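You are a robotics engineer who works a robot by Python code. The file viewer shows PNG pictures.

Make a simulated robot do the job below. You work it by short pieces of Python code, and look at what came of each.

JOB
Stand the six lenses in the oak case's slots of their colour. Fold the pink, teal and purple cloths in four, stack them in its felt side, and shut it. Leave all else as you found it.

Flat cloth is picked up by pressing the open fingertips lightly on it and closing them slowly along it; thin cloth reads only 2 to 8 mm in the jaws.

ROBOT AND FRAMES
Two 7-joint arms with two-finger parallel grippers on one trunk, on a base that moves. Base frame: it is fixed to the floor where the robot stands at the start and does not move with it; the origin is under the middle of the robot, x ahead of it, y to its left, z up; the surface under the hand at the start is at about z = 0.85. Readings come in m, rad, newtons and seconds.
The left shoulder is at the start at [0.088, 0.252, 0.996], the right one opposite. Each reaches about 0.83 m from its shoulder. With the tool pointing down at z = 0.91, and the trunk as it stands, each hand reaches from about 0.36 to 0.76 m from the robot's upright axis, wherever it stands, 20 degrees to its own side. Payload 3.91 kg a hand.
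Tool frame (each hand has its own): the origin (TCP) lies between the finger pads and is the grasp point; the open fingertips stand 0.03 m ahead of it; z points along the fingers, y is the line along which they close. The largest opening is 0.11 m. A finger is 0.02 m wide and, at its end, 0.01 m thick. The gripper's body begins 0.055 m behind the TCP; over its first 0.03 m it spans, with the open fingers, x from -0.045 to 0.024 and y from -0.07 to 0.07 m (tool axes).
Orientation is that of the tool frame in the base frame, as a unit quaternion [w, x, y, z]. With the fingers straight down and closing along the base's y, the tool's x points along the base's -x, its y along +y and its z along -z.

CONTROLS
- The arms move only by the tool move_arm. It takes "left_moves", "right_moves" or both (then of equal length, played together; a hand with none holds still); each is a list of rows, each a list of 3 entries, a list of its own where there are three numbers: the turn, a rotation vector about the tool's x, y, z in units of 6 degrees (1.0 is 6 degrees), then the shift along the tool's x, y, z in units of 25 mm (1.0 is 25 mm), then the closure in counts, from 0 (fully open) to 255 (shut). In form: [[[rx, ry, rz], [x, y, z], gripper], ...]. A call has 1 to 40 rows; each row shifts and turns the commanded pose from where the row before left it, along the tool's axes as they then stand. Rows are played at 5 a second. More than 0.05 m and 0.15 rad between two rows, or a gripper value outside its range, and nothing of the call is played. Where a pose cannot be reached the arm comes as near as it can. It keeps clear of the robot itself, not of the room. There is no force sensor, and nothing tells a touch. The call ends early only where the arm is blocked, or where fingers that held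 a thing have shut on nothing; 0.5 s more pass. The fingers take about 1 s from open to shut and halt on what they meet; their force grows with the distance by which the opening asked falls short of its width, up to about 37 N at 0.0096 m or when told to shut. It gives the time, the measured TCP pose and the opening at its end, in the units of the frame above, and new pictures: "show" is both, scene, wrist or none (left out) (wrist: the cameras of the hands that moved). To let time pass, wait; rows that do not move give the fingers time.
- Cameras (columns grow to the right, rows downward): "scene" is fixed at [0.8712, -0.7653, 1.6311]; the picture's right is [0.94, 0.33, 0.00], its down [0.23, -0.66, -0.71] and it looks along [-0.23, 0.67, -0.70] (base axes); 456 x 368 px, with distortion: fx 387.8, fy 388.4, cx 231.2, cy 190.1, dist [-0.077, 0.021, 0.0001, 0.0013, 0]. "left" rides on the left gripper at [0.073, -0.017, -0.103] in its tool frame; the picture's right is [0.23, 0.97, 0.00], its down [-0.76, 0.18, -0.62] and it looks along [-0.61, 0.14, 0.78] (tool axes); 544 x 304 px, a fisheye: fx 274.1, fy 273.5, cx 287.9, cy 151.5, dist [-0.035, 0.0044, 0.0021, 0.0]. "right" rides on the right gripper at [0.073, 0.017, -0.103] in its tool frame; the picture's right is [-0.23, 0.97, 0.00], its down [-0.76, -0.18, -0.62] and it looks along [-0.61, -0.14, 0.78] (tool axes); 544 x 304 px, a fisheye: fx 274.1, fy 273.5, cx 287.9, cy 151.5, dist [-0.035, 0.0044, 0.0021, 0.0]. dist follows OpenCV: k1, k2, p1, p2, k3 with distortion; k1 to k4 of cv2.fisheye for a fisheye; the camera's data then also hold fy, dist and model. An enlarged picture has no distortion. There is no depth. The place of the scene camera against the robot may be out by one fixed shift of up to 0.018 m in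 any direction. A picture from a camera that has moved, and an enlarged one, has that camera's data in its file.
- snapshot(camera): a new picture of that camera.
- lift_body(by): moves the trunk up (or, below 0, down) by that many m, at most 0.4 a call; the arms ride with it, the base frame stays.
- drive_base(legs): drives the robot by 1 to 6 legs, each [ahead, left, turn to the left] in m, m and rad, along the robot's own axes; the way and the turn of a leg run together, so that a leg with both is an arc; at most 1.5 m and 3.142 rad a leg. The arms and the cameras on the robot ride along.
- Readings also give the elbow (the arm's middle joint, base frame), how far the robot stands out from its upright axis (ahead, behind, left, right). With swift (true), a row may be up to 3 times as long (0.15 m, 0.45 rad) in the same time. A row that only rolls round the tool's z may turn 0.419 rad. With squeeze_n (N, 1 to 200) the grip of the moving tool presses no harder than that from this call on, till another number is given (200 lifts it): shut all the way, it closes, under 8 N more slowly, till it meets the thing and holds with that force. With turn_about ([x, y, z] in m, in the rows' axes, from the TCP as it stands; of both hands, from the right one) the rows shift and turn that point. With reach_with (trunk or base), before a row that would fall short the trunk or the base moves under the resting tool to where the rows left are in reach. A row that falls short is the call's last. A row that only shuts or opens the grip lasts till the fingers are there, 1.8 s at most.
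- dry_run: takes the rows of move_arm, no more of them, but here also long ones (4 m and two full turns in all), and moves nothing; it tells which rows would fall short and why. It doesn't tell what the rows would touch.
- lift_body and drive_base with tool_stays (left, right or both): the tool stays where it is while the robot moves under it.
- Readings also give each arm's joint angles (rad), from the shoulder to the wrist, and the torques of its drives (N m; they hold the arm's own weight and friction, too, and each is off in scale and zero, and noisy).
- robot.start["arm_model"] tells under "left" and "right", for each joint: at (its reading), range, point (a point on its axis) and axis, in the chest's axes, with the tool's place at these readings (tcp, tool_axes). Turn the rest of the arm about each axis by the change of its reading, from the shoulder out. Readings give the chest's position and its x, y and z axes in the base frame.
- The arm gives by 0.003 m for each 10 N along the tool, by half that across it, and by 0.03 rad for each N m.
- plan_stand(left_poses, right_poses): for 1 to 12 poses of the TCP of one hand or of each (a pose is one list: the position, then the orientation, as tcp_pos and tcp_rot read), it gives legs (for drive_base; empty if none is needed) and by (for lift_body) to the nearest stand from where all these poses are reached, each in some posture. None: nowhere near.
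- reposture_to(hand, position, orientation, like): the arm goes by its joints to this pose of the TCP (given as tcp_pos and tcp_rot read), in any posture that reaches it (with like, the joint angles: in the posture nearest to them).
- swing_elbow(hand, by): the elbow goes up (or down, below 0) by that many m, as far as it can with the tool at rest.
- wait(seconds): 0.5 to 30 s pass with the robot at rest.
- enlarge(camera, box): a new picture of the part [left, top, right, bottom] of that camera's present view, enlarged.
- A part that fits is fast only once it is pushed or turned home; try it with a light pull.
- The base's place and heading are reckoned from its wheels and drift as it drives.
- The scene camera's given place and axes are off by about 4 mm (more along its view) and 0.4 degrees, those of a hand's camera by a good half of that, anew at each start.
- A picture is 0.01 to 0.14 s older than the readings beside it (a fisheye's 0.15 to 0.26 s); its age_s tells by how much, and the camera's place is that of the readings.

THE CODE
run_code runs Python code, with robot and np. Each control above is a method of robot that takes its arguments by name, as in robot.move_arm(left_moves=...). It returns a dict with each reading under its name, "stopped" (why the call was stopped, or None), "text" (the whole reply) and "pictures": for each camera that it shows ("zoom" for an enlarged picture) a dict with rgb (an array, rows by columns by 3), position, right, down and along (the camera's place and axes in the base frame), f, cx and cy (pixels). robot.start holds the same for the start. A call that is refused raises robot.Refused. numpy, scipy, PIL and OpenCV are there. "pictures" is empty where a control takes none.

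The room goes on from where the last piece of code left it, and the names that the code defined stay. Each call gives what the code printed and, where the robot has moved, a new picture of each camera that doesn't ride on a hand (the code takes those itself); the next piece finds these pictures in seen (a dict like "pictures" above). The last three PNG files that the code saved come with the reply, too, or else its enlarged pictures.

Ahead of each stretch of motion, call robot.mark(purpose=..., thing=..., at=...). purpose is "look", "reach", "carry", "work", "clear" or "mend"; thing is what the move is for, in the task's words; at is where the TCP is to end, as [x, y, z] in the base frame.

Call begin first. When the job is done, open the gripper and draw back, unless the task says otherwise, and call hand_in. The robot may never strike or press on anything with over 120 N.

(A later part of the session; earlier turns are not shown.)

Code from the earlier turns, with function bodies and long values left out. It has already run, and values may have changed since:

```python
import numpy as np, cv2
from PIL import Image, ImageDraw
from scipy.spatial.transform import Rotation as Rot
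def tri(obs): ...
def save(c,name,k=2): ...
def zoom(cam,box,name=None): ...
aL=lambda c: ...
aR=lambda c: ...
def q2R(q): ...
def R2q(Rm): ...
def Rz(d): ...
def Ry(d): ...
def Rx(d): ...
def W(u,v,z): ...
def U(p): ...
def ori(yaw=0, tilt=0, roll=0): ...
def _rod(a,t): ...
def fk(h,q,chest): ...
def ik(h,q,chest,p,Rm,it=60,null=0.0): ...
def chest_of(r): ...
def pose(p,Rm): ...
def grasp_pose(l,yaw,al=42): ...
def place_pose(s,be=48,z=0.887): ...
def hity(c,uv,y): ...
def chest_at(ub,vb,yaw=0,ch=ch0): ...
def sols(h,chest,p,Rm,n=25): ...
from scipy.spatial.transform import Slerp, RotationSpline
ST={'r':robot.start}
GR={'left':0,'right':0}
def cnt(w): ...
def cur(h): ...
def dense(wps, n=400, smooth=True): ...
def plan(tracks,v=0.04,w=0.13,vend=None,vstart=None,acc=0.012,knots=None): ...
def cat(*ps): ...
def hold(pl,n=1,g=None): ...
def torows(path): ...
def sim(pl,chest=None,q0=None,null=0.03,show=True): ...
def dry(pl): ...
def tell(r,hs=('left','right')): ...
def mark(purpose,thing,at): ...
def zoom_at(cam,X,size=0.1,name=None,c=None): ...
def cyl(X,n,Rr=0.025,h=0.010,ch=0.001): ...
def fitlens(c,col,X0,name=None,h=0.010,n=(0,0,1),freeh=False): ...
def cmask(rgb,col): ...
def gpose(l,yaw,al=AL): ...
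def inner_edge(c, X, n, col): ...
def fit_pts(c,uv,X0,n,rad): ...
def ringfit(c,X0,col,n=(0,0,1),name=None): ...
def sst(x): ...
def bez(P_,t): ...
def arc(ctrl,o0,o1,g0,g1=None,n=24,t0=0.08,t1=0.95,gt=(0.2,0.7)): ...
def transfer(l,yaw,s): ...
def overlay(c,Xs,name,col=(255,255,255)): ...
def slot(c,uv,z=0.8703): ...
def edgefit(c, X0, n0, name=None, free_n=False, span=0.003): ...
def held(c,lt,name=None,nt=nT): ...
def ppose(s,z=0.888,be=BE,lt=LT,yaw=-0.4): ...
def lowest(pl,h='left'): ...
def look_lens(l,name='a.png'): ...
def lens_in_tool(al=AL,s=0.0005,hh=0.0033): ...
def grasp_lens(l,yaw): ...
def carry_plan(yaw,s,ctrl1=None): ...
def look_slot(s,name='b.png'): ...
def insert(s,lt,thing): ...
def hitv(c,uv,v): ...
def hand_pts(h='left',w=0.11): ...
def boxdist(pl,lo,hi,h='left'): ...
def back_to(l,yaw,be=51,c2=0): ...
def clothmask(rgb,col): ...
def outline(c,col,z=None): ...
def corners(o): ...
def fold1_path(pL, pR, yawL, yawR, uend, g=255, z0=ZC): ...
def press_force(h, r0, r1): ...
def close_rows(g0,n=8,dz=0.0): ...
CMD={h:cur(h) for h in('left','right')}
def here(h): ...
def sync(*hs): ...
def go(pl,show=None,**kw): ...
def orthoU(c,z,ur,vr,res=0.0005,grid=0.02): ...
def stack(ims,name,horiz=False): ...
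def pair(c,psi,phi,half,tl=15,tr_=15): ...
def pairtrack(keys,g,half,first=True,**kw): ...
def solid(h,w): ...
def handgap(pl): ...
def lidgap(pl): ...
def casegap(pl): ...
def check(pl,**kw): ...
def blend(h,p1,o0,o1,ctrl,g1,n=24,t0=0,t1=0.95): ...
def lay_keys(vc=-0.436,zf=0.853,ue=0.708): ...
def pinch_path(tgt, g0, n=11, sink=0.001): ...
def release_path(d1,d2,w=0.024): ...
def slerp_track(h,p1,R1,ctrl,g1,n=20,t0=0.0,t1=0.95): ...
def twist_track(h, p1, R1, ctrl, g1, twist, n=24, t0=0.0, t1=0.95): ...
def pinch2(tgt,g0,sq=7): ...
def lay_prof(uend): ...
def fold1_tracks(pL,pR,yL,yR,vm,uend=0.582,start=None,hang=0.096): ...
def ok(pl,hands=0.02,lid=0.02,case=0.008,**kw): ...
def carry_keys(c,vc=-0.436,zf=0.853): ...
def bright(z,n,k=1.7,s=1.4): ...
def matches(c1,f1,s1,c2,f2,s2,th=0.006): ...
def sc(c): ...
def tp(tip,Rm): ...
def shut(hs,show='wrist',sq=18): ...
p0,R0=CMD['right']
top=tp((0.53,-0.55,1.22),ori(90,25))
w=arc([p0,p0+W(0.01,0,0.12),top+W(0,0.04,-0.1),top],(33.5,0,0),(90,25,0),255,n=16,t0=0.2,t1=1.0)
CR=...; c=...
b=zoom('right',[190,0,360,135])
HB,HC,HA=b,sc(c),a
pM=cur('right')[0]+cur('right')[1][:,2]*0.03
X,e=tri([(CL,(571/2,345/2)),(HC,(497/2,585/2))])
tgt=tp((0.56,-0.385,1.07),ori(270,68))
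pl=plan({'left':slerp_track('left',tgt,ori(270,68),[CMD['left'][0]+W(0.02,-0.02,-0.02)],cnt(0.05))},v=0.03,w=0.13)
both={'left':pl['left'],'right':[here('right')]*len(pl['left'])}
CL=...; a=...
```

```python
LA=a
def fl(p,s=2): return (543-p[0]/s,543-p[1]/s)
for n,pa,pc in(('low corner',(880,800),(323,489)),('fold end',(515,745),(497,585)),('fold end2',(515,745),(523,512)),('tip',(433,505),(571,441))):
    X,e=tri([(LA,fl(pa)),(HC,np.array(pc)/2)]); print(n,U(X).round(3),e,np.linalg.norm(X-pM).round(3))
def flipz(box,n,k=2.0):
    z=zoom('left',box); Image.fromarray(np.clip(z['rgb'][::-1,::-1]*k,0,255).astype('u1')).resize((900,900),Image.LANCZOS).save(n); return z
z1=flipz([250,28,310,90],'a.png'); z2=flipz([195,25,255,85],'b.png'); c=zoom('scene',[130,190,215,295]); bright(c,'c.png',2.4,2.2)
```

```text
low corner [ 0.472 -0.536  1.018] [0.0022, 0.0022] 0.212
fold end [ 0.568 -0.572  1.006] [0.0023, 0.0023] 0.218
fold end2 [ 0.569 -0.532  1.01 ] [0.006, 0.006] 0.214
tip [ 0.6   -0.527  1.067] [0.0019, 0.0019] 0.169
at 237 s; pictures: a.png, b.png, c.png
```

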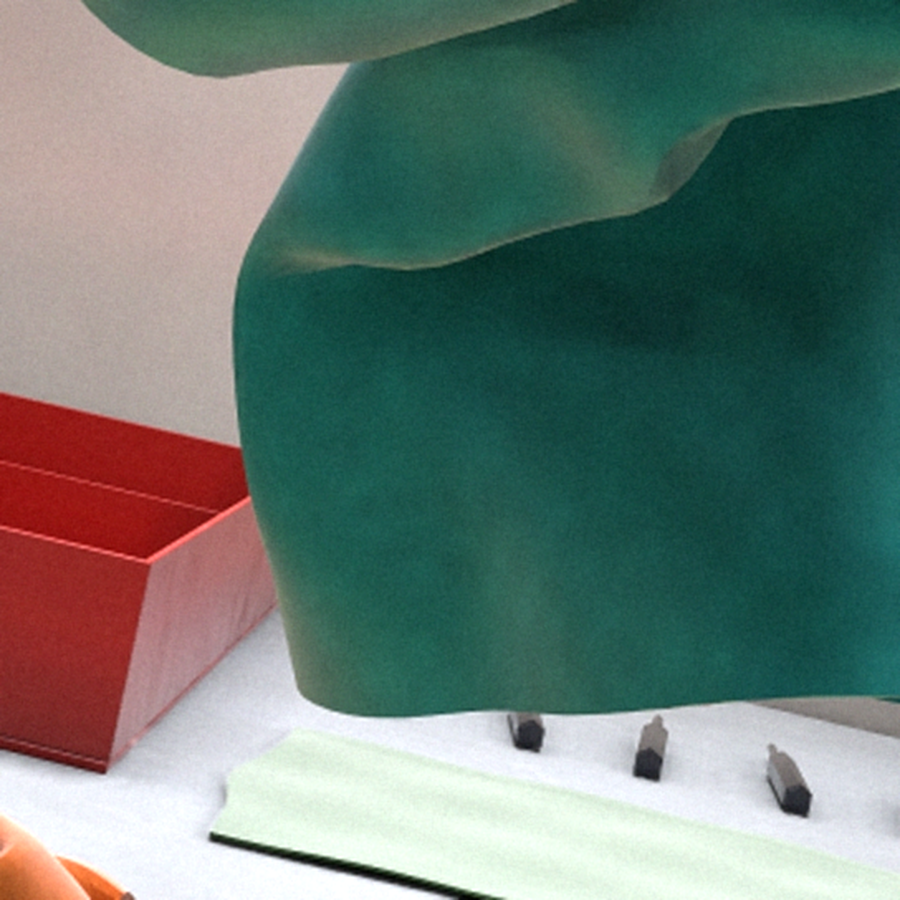

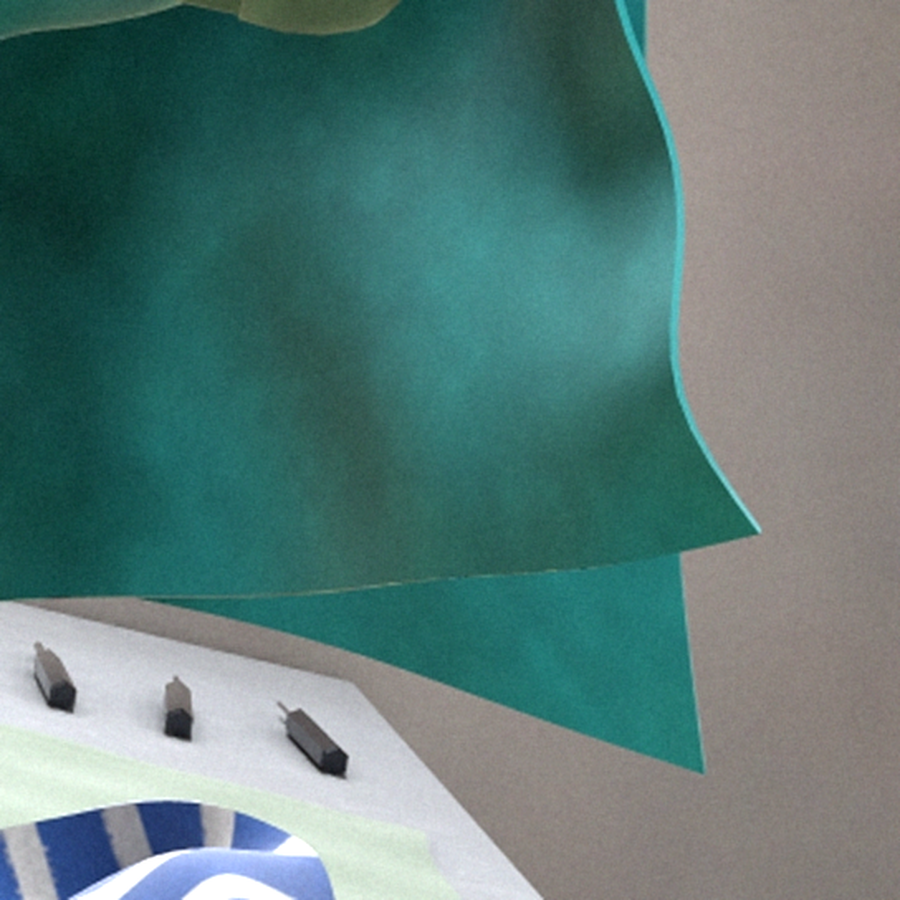

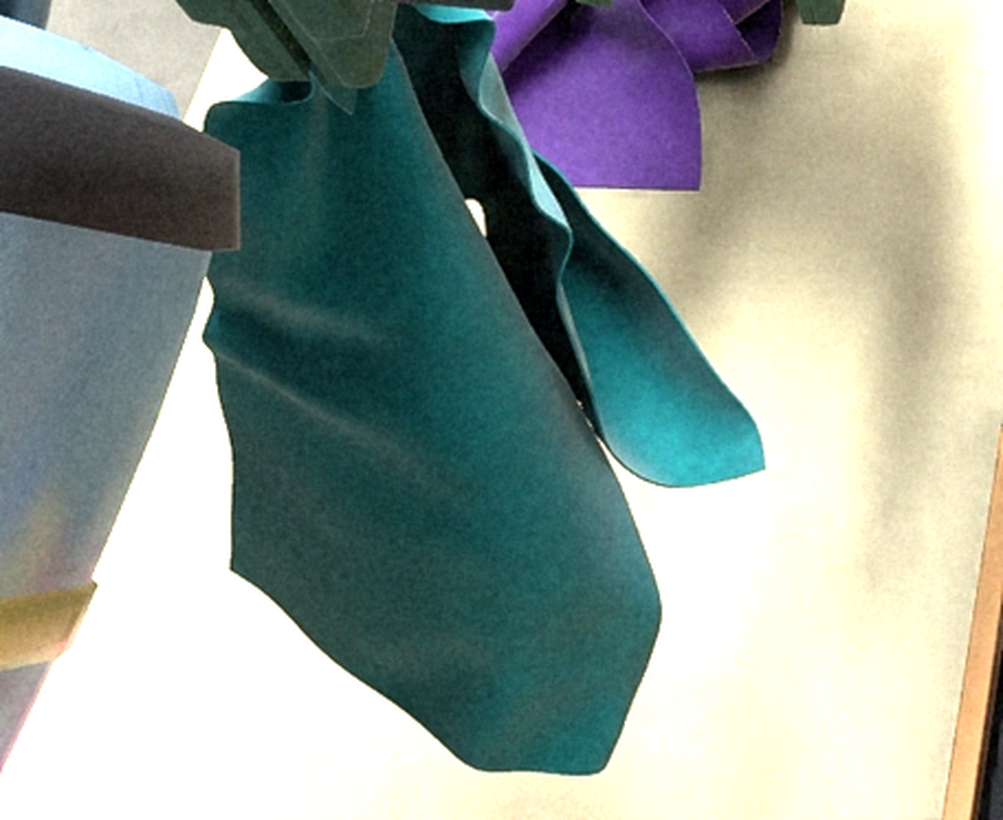

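```python
HC2=sc(c)
def curve3d(c1,pts1,c2,poly2):
    # for each pixel in view 1, best match along a polyline in view 2
    poly2=np.array(poly2,float); dn=np.concatenate([np.linspace(a,b,30) for a,b in zip(poly2[:-1],poly2[1:])]); out=[]
    for u in pts1:
        rs=[tri([(c1,u),(c2,q)]) for q in dn]; i=int(np.argmin([e[0] for _,e in rs])); out.append(np.r_[U(rs[i][0]),rs[i][1][0]])
    return np.array(out)
top_s=np.array([(765,468),(720,480),(675,487),(635,472),(600,435)])/2.2; side_s=np.array([(765,468),(758,432),(740,405),(700,345),(665,290),(600,215),(540,155)])/2.2
top_r=np.array([(143,222),(180,195),(215,168),(235,162),(250,175),(255,200)])/1.5; side_r=np.array([(143,222),(165,255),(200,287),(235,315),(265,348)])/1.5
top_l=[fl(p) for p in[(433,505),(445,528),(465,543),(490,548),(530,543)]]; side_l=[fl(p) for p in[(433,505),(447,483),(500,437),(550,385),(605,338),(660,292),(720,257),(760,252)]]
print('top s-r',curve3d(HC2,top_s,HB,top_r)); print('side s-l',curve3d(HC2,side_s,LA,side_l)); print('side r-l',curve3d(HB,side_r,LA,side_l)); print('top r-l',curve3d(HB,top_r,LA,top_l))
```

```text
top s-r [[ 0.5996 -0.5113  1.0429  0.0001]
 [ 0.5889 -0.5128  1.0383  0.0001]
 [ 0.58   -0.5182  1.0434  0.0014]
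 [ 0.5747 -0.5307  1.0647  0.0013]
 [ 0.5732 -0.5489  1.0998  0.0001]]
side s-l [[ 0.601  -0.529   1.0667  0.0028]
 [ 0.5983 -0.5188  1.0662  0.002 ]
 [ 0.5948 -0.5112  1.0659  0.0001]
 [ 0.5853 -0.5062  1.08    0.0001]
 [ 0.5765 -0.4997  1.0904  0.0001]
 [ 0.5622 -0.4956  1.1092  0.0001]
 [ 0.5495 -0.4932  1.1246  0.0002]]
side r-l [[ 0.597  -0.5271  1.0726  0.0012]
 [ 0.5958 -0.5182  1.0721  0.0016]
 [ 0.5927 -0.5077  1.072   0.0007]
 [ 0.5877 -0.5     1.0751  0.    ]
 [ 0.5839 -0.4904  1.077   0.    ]]
top r-l [[ 0.5986 -0.5239  1.0673  0.0015]
 [ 0.5914 -0.523   1.0608  0.    ]
 [ 0.5817 -0.5255  1.0587  0.    ]
 [ 0.5766 -0.5262  1.0598  0.0001]
 [ 0.5744 -0.5228  1.0603  0.0001]
 [ 0.5758 -0.5163  1.0594  0.    ]]
at 237 s; pictures: none, as the robot has not moved
```

```python
p0,R0=CMD['right']
offs=[(0,0,0),(0,-0.015,0.06),(0,0.015,-0.04),(0,-0.015,0.06),(0,0.015,-0.04),(0,0,0),(0,0,0),(0,0,0)]
pl={'right':[(p0+W(*o),R0,255) for o in offs]}
d=robot.dry_run(right_moves=torows(pl['right'])); print(d['text'])
if 'every row' in d['text']:
    mark('mend','teal cloth',p0); r=go(pl,swift=True)
    a=zoom('left',[170,0,400,200]); Image.fromarray(np.clip(a['rgb'][::-1,::-1]*1.7,0,255).astype('u1')).resize((816,816),Image.LANCZOS).save('a.png')
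    c=zoom('scene',[110,170,240,320]); bright(c,'c.png',2.2,2)
```

```text
every row is in reach
right uvz [ 0.531  -0.5637  1.2467] w 0.0021 elbow [ 0.47 -0.88  1.24] q [ 2.49  0.19 -1.06  1.41  2.   -1.74 -0.12]
t 239.3 stopped None
 err right [ 0.001  -0.001  -0.0005] [ 0.18  0.12 -0.14]
at 241 s; pictures: scene, a.png, c.png
```

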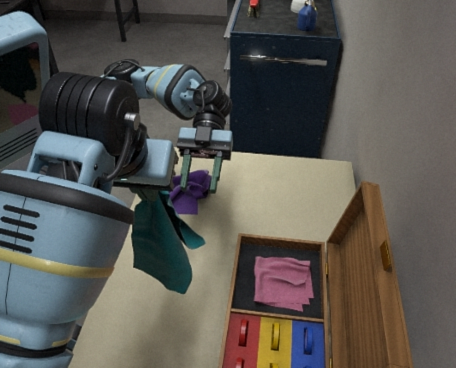

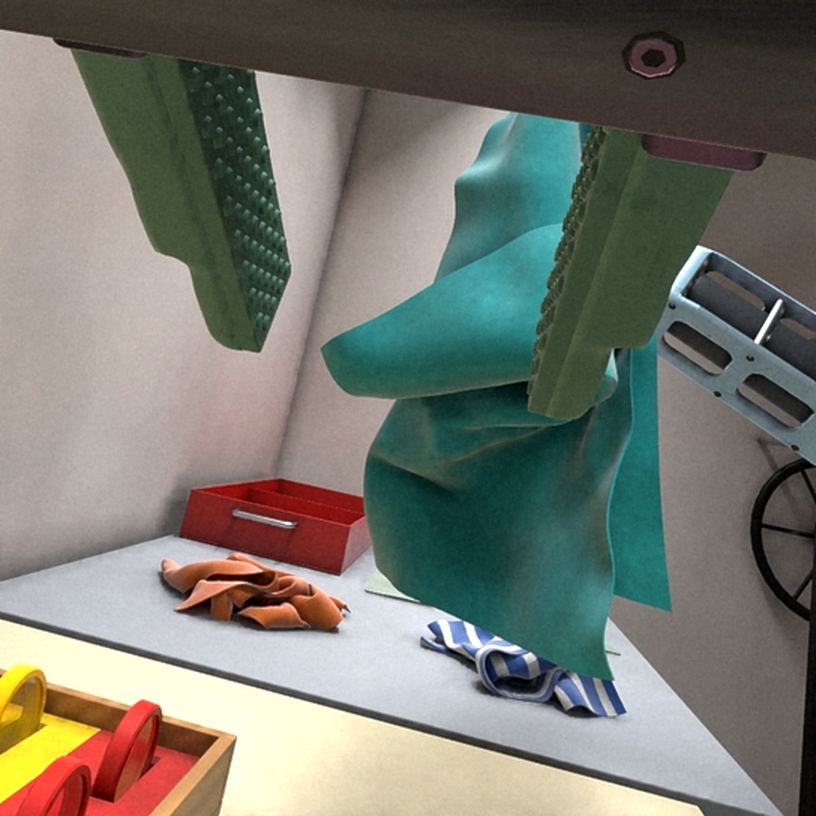

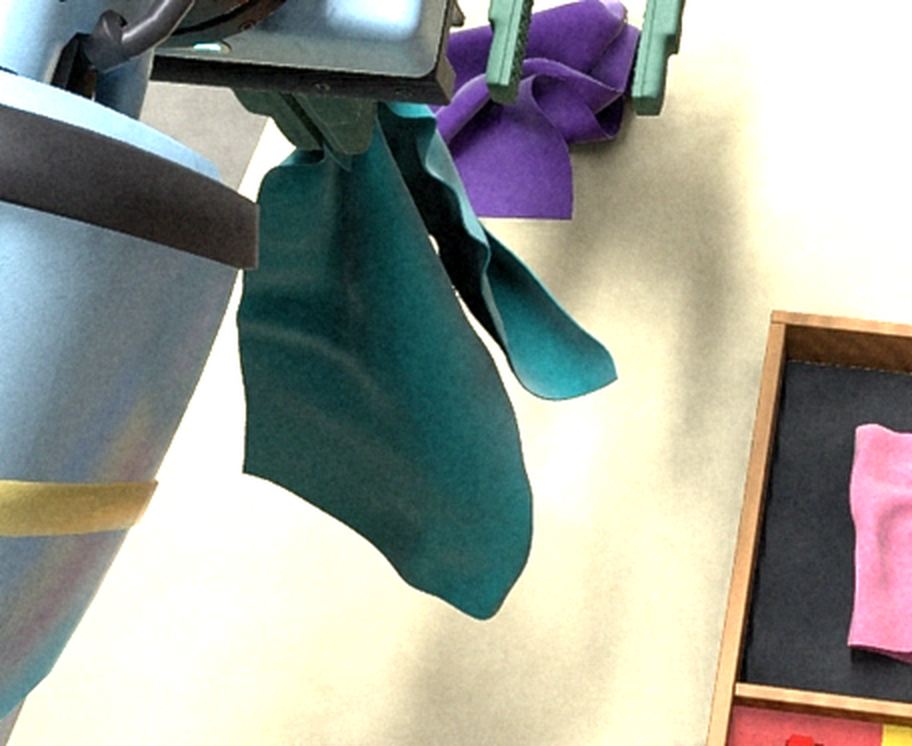

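```python
LA,HC=a,sc(c); pM=cur('right')[0]+cur('right')[1][:,2]*0.03
K2,e=tri([(LA,fl((670,610),1.5)),(HC,np.array((245,472))/2)]); print(U(K2),e,np.linalg.norm(K2-pM))
print(curve3d(LA,[fl(p,1.5) for p in[(665,550),(661,480),(658,400)]],HC,np.array([(245,472),(246,430),(242,370),(238,315),(244,270)])/2))
print(curve3d(LA,[fl(p,1.5) for p in[(640,603),(617,597)]],HC,np.array([(245,472),(280,482),(330,510),(380,545),(410,585)])/2))
tipR=np.array([0.55,-0.575,1.175])
Rn=ori(0,8)@Rx(-12)
print('lean',U(-Rn[:,2]))
plr=plan({'right':slerp_track('right',tp(tipR,Rn),Rn,[],255,t1=1.0)},v=0.02,w=0.1); ok(plr)
```

```text
[ 0.4642 -0.5445  1.0147] [0.0004, 0.0004] 0.215592129415945
[[ 0.468  -0.5463  1.0332  0.0001]
 [ 0.472  -0.546   1.0565  0.    ]
 [ 0.4763 -0.5466  1.0845  0.0001]]
[[ 0.4745 -0.546   1.0143  0.0001]
 [ 0.4819 -0.5482  1.0142  0.0001]]
lean [-0.1361 -0.2079  0.9686]
right n 17 maxerr 0.0 min elbow z 1.237 min margin 0.28 q [ 2.59  0.22 -1.29  1.49  1.95 -1.73  1.38]
gaps: hands None lid 0.336 case 0.293
DRY 17 rows: every row is in reach
at 242 s; pictures: scene
```

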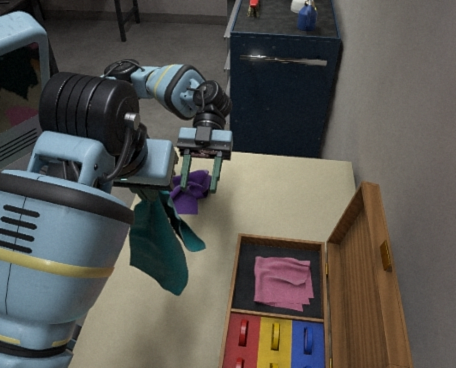

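```python
Rn=ori(8,8)@Rx(-8); Rl=ori(270,82)
tr={'right':slerp_track('right',tp((0.55,-0.575,1.18),Rn),Rn,[],255,t1=1.0),'left':slerp_track('left',tp((0.548,-0.44,0.99),Rl),Rl,[CMD['left'][0]+W(0,0.01,-0.06)],cnt(0.035))}
pl=plan(tr,v=0.02,w=0.1)
def flipsave(z,n,k=1.7,s=816): Image.fromarray(np.clip(z['rgb'][::-1,::-1]*k,0,255).astype('u1')).resize((s,s),Image.LANCZOS).save(n)
if ok(pl):
    r=go(pl,show='wrist'); a=zoom('left',[200,30,390,200]); flipsave(a,'a.png'); c=zoom('scene',[120,190,250,340]); bright(c,'c.png',2.2,2); b=zoom('right',[200,0,400,130]); bright(b,'b.png',2.2,1.5)
```

```text
right n 16 maxerr 0.0 min elbow z 1.238 min margin 0.23 q [ 2.62  0.19 -1.32  1.43  1.98 -1.77  1.22]
left n 16 maxerr 0.0 min elbow z 1.056 min margin 0.53 q [ 1.76  1.25 -1.41  1.98 -0.26  0.82  1.56]
gaps: hands 0.212 lid 0.241 case 0.101
DRY 16 rows: every row is in reach
right uvz [ 0.5477 -0.5802  1.2089] w 0.0021 elbow [ 0.45 -0.88  1.27] q [ 2.64  0.19 -1.35  1.43  2.   -1.75  1.21]
left uvz [ 0.548  -0.4119  0.9937] w 0.0347 elbow [ 0.31 -0.04  1.06] q [ 1.8   1.24 -1.45  1.98 -0.25  0.81  1.55]
t 245.9 stopped None
 err right [ 0.0012 -0.0005 -0.0005] [ 0.11 -0.1  -0.07]
 err left [ 0.     -0.0016 -0.0005] [ 0.31 -0.17 -0.27]
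at 248 s; pictures: scene, a.png, c.png, b.png
```

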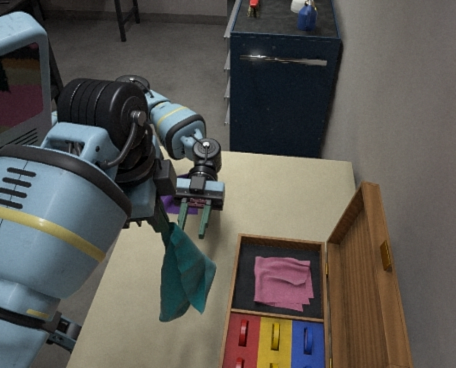

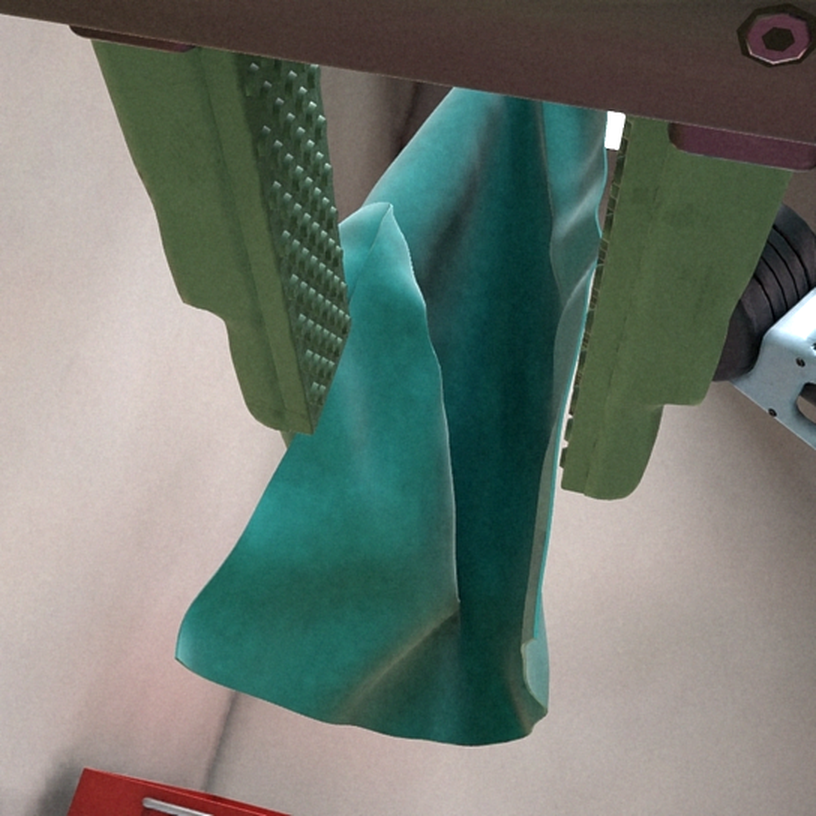

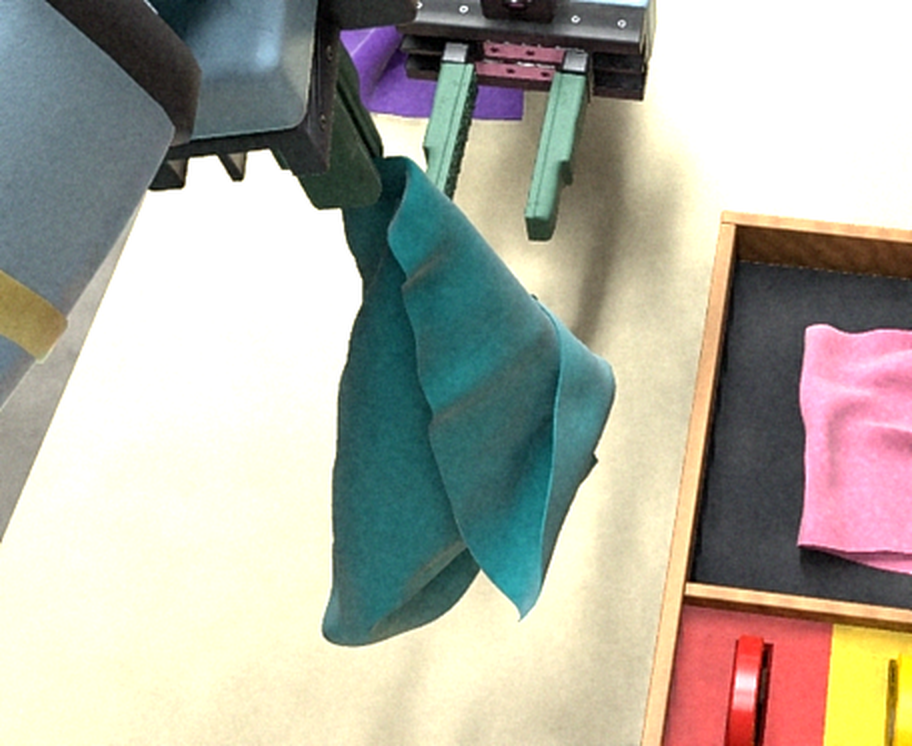

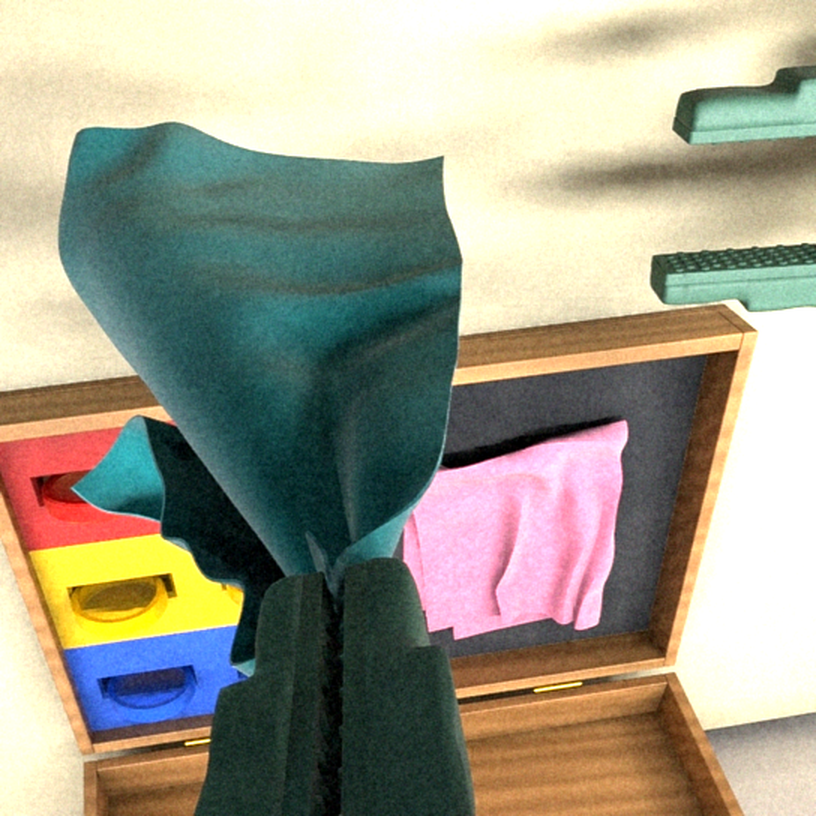

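```python
LA,HB=a,b
K2,e=tri([(LA,fl((535,640),1.5)),(HB,np.array((443,157))/1.5)]); print(U(K2),e)
print(curve3d(HB,np.array([(446,200),(455,240),(462,265),(460,330)])/1.5,LA,[fl(p,1.5) for p in[(535,640),(543,560),(555,480),(572,380),(588,290),(600,230),(605,150)]]))
print(curve3d(HB,np.array([(410,163),(370,161),(320,158)])/1.5,LA,[fl(p,1.5) for p in[(535,640),(523,645),(523,670),(530,695),(545,712)]]))
pl_,Rl_=cur('left'); print('left tips',U(pl_+Rl_[:,2]*0.03), 'seen by right cam',U(tri([(HB,np.array((672,125))/1.5),(LA,fl((563,488),1.5))])[0]), U(pl_+Rl_@np.array([0.01,-0.0174,0.03])))
```

```text
[ 0.5323 -0.5108  0.9731] [0.0048, 0.0048]
[[ 0.5291 -0.5279  1.0485  0.0001]
 [ 0.5286 -0.5337  1.0805  0.0001]
 [ 0.5296 -0.5355  1.0939  0.0001]
 [ 0.5329 -0.5419  1.1138  0.0024]]
[[ 0.5335 -0.5214  0.9734  0.0041]
 [ 0.5323 -0.5342  0.9753  0.003 ]
 [ 0.5309 -0.5497  0.9775  0.0016]]
left tips [ 0.5479 -0.4416  0.9894] seen by right cam [ 0.5316 -0.44    0.9809] [ 0.5305 -0.44    0.9794]
at 248 s; pictures: none, as the robot has not moved
```

```python
a=zoom('left',[235,45,295,125]); flipsave(a,'a.png',2.0); b=zoom('right',[275,0,345,60]); bright(b,'b.png',2.0,1.5)
LA2,HB2=a,b
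```

```text
at 252 s; pictures: a.png, b.png
```

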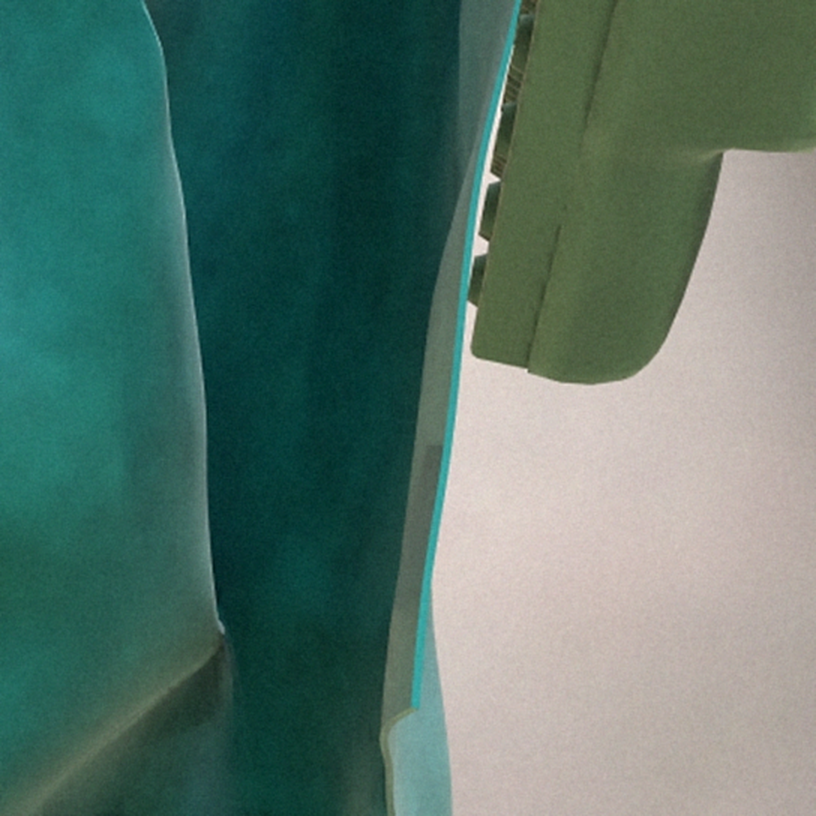

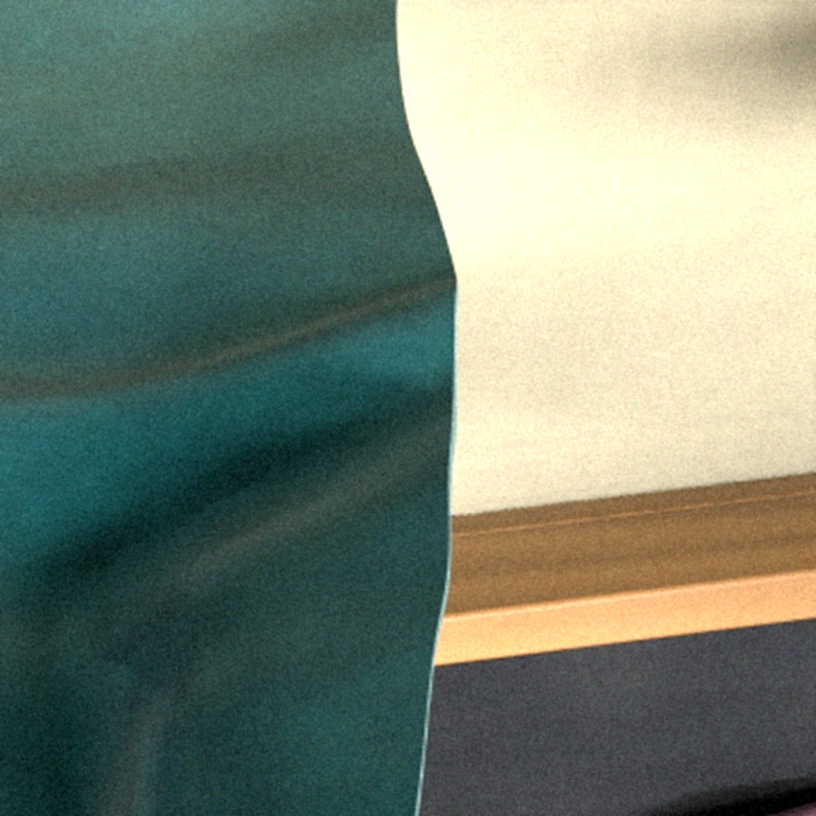

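```python
b=zoom('right',[200,0,400,130]); a=zoom('left',[235,45,295,125]); flipsave(a,'a.png',2.0); bright(b,'b.png',2.0,1.5)
m=clothmask(b['rgb'],'teal'); yy,xx=np.nonzero(m[:200]); i=np.argmax(xx-yy); print(xx[i],yy[i])
K2,e=tri([(a,fl((413,710),1.5)),(b,(xx[i],yy[i]))]); print(U(K2),e)
```

```text
296 164
[ 0.5435 -0.5133  0.979 ] [0.0167, 0.0167]
at 252 s; pictures: a.png, b.png
```

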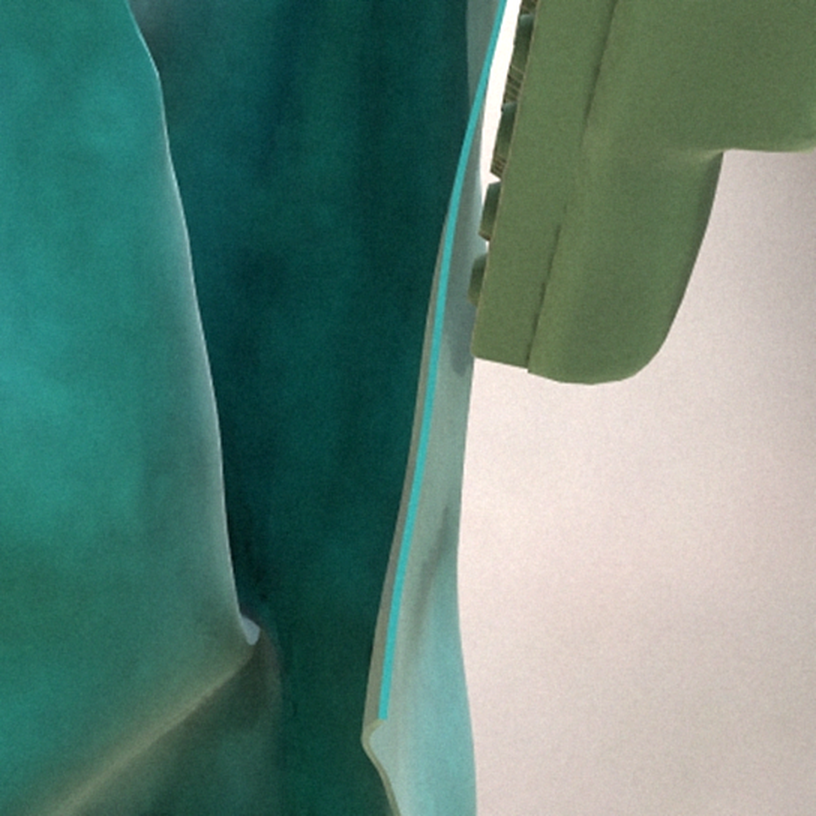

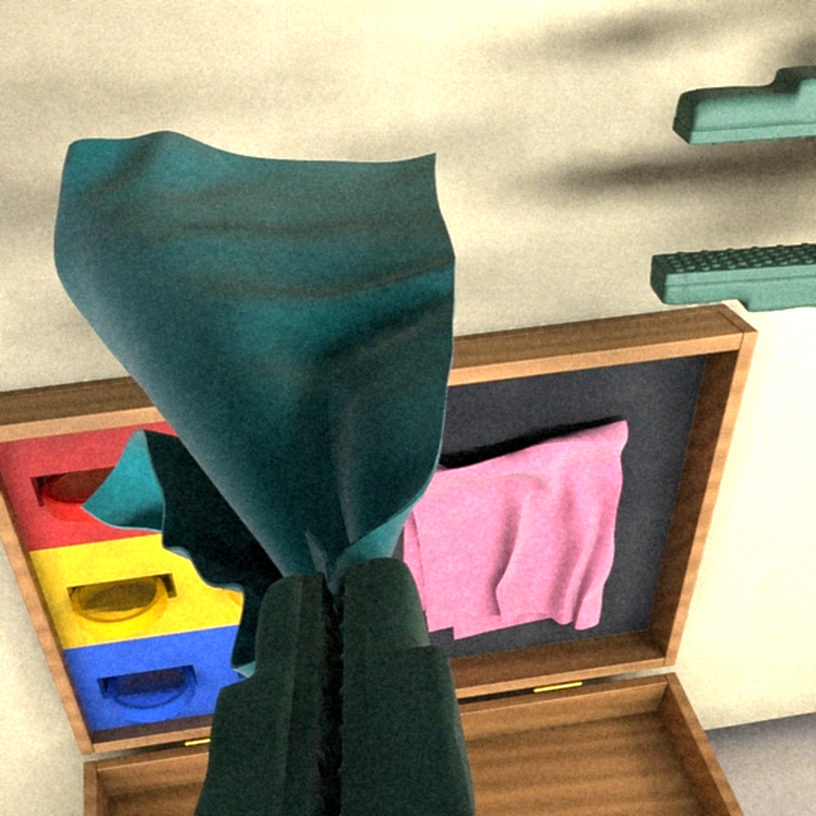

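```python
K2,e=tri([(a,fl((383,718),1.5)),(b,np.array((435,154))/1.5)]); print(U(K2),e)
k=U(K2); k=(k+np.array([0.529,-0.511,0.973]))/2; print(k)
Rl=ori(270,86); g=GR['left']
pl=plan({'left':[here('left'),(tp((k[0],k[1]+0.02,k[2]+0.013),Rl),Rl,g),(tp((k[0],k[1]-0.024,k[2]+0.012),Rl),Rl,g)]},v=0.016)
if ok(pl):
    mark('mend','teal cloth',pl['left'][-1][0]); r=go(hold(pl,1,255),squeeze_n=18)
    a=zoom('left',[235,50,345,160]); flipsave(a,'a.png',2.0); b=zoom('right',[200,0,400,130]); bright(b,'b.png',2.0,1.5)
```

```text
[ 0.5329 -0.5133  0.9734] [0.0032, 0.0032]
[ 0.5309 -0.5122  0.9732]
left n 7 maxerr 0.0 min elbow z 1.033 min margin 0.41 q [ 1.74  1.06 -1.45  2.1  -0.24  0.52  1.53]
gaps: hands None lid 0.242 case 0.097
DRY 7 rows: every row is in reach
left uvz [ 0.531  -0.5078  0.987 ] w 0.0018 elbow [ 0.36 -0.07  1.04] q [ 1.77  1.06 -1.49  2.1  -0.22  0.52  1.5 ]
t 254.9 stopped None
 err left [ 0.     -0.0016 -0.0003] [ 0.18 -0.37 -0.18]
at 255 s; pictures: scene, a.png, b.png
```

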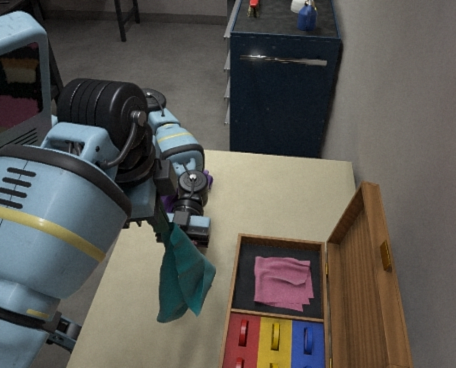

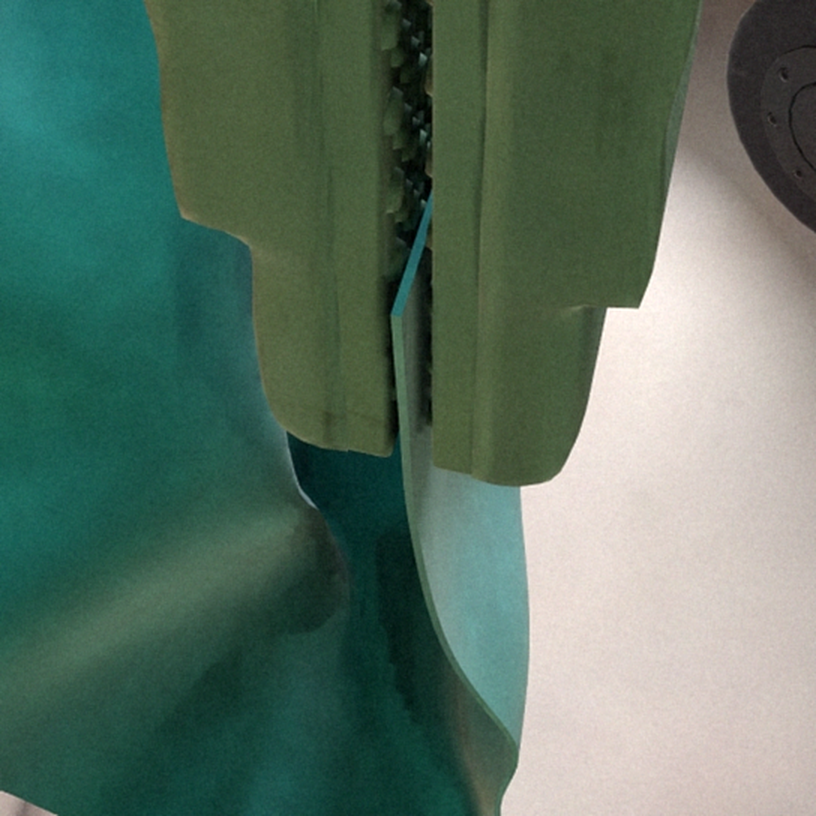

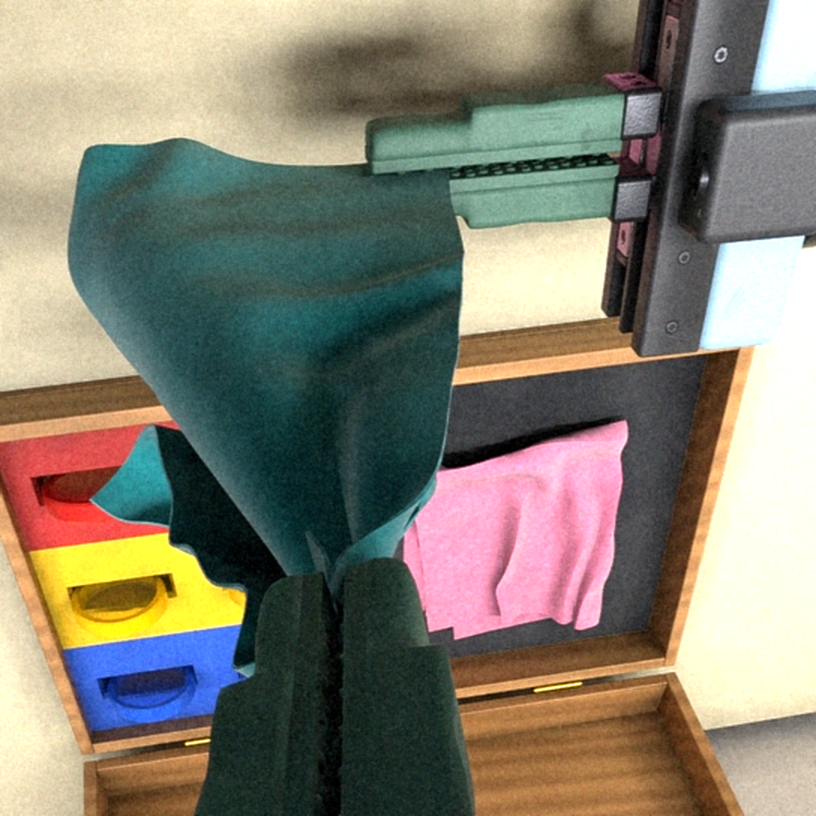

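```python
def tips(h): return U(CMD[h][0]+CMD[h][1][:,2]*0.03)
tR0,tL0=tips('right'),tips('left'); tR1=np.array([0.49,-0.60,1.115]); d0=tL0-tR0; a0=np.arctan2(d0[1],-d0[2])
slR=Slerp([0,1],Rot.from_matrix([CMD['right'][1],ori(0,0)])); tr={'left':[here('left')],'right':[here('right')]}
for s in np.linspace(0,1,13)[1:]:
    tR=tR0+(tR1-tR0)*np.array([s,s,s**2]); an=a0+(np.pi/2-a0)*s; L_=np.hypot(d0[1],d0[2])*(1-s)+0.204*s
    tL=tR+np.array([d0[0]*(1-s)+0.008*s,L_*np.sin(an),-L_*np.cos(an)]); Rl=ori(270,86*(1-s)+5*s); Rr=slR(s).as_matrix()
    tr['left'].append((tp(tL,Rl),Rl,255)); tr['right'].append((tp(tR,Rr),Rr,255))
pl=plan(tr,v=0.025,w=0.11); r0=ST['r']
if ok(pl):
    r=go(pl,show='wrist'); CL,CR=r['pictures']['left'],r['pictures']['right']; save(CL,'a.png'); save(CR,'b.png'); c=zoom('scene',[80,170,240,350]); bright(c,'c.png',2.0,2)
```

```text
left n 15 maxerr 0.0 min elbow z 1.051 min margin 0.22 q [ 2.73  0.85 -1.57  1.97 -0.96  1.75  2.78]
right n 15 maxerr 0.0 min elbow z 1.255 min margin 0.21 q [ 2.58  0.23 -1.39  1.69  2.09 -1.79  1.54]
gaps: hands 0.094 lid 0.257 case 0.097
DRY 15 rows: every row is in reach
left uvz [ 0.4976 -0.3951  1.1452] w 0.0018 elbow [ 0.37 -0.11  1.25] q [ 2.77  0.84 -1.62  1.96 -0.94  1.73  2.77]
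right uvz [ 0.4913 -0.6002  1.1445] w 0.0021 elbow [ 0.45 -0.9   1.26] q [ 2.61  0.24 -1.42  1.69  2.11 -1.76  1.52]
t 258.4 stopped None
 err left [-0.0004 -0.0017  0.0003] [ 0.27  0.02 -0.25]
 err right [ 0.0013 -0.0002 -0.0005] [0.33 0.15 0.06]
at 260 s; pictures: scene, a.png, b.png, c.png
```

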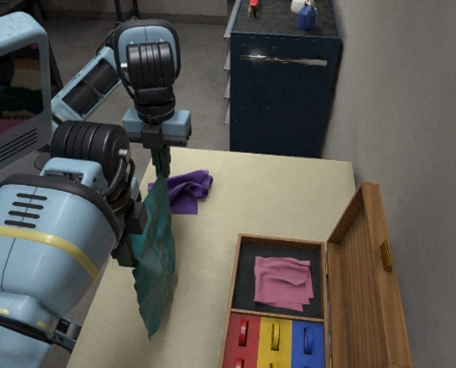

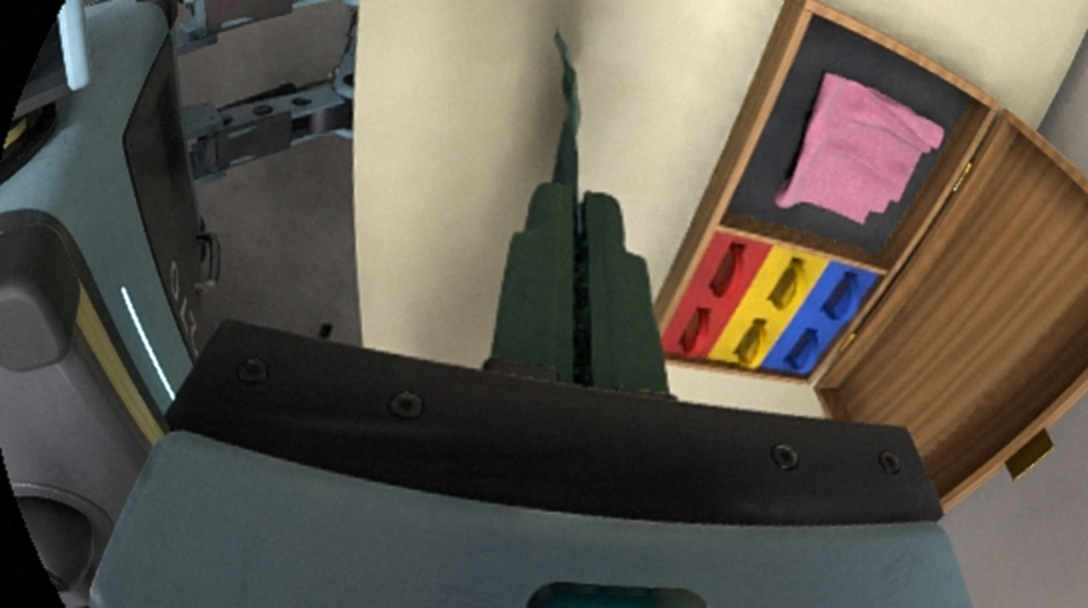

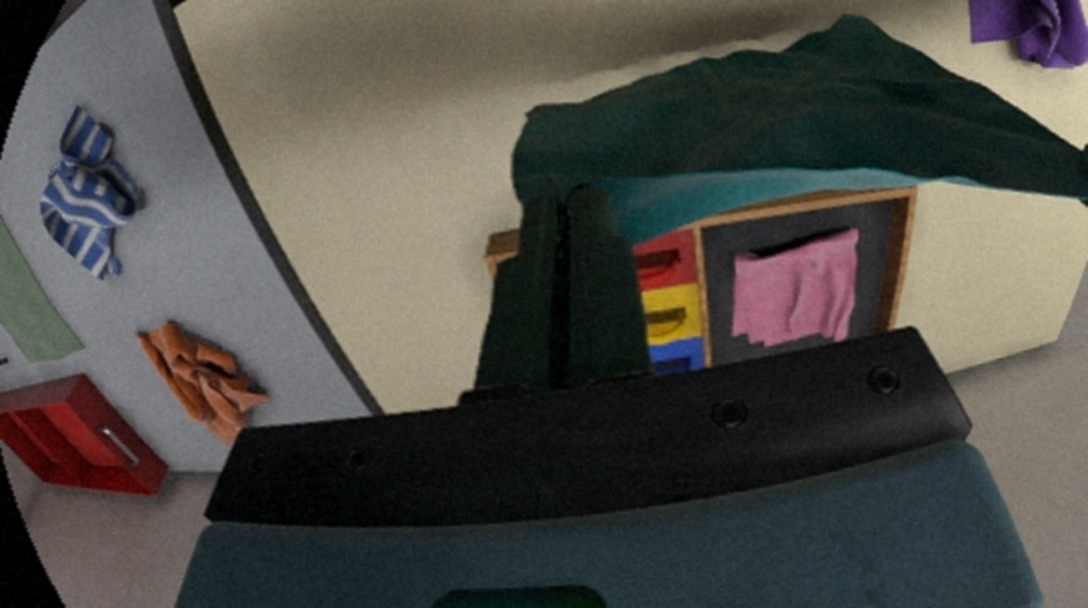

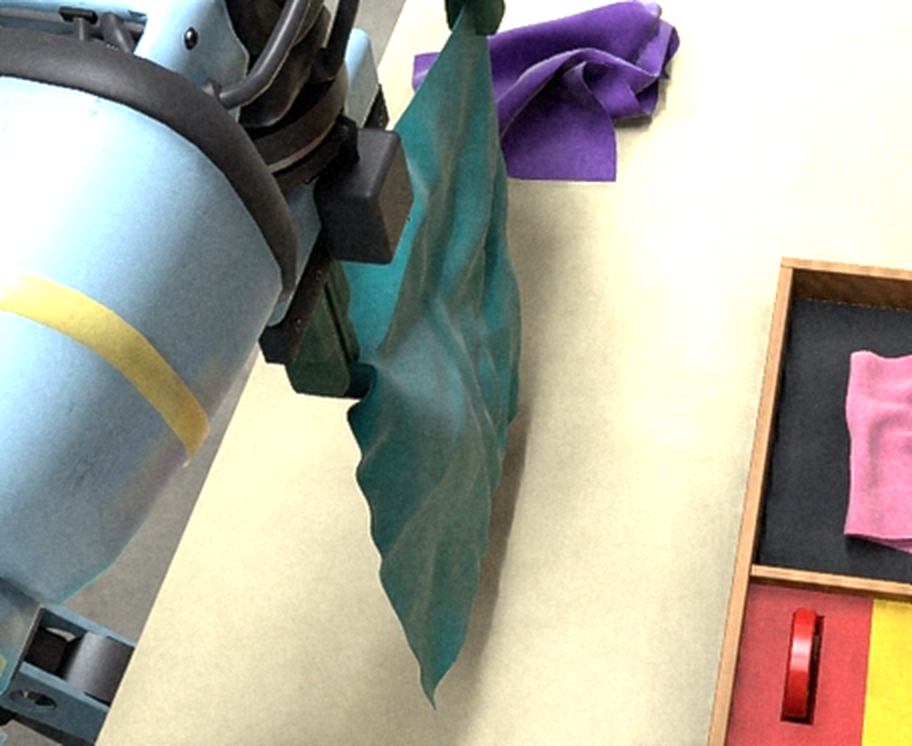

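```python
HC=sc(c)
print('right bottom',[U(x) if i==0 else x for i,x in enumerate(tri([(HC,np.array((433,708))/2),(CR,(527/2,112/2))]))])
print('left bottom',[U(x) if i==0 else x for i,x in enumerate(tri([(CL,(557/2,30/2)),(CR,(848/2,15/2))]))])
print(tips('left'),tips('right'),press_force('left',r0,r),press_force('right',r0,r))
b=zoom('right',[240,0,544,135]); bright(b,'b.png',2.5,2)
```

```text
right bottom [array([ 0.518 , -0.6387,  0.9131]), [0.0014, 0.0014]]
left bottom [array([ 0.4872, -0.4064,  0.8893]), [0.0045, 0.0045]]
[ 0.498 -0.396  1.115] [ 0.49  -0.6    1.115] [-16.5   8.1   2.2] [-0.3 -0.8  0.4]
at 260 s; pictures: b.png
```

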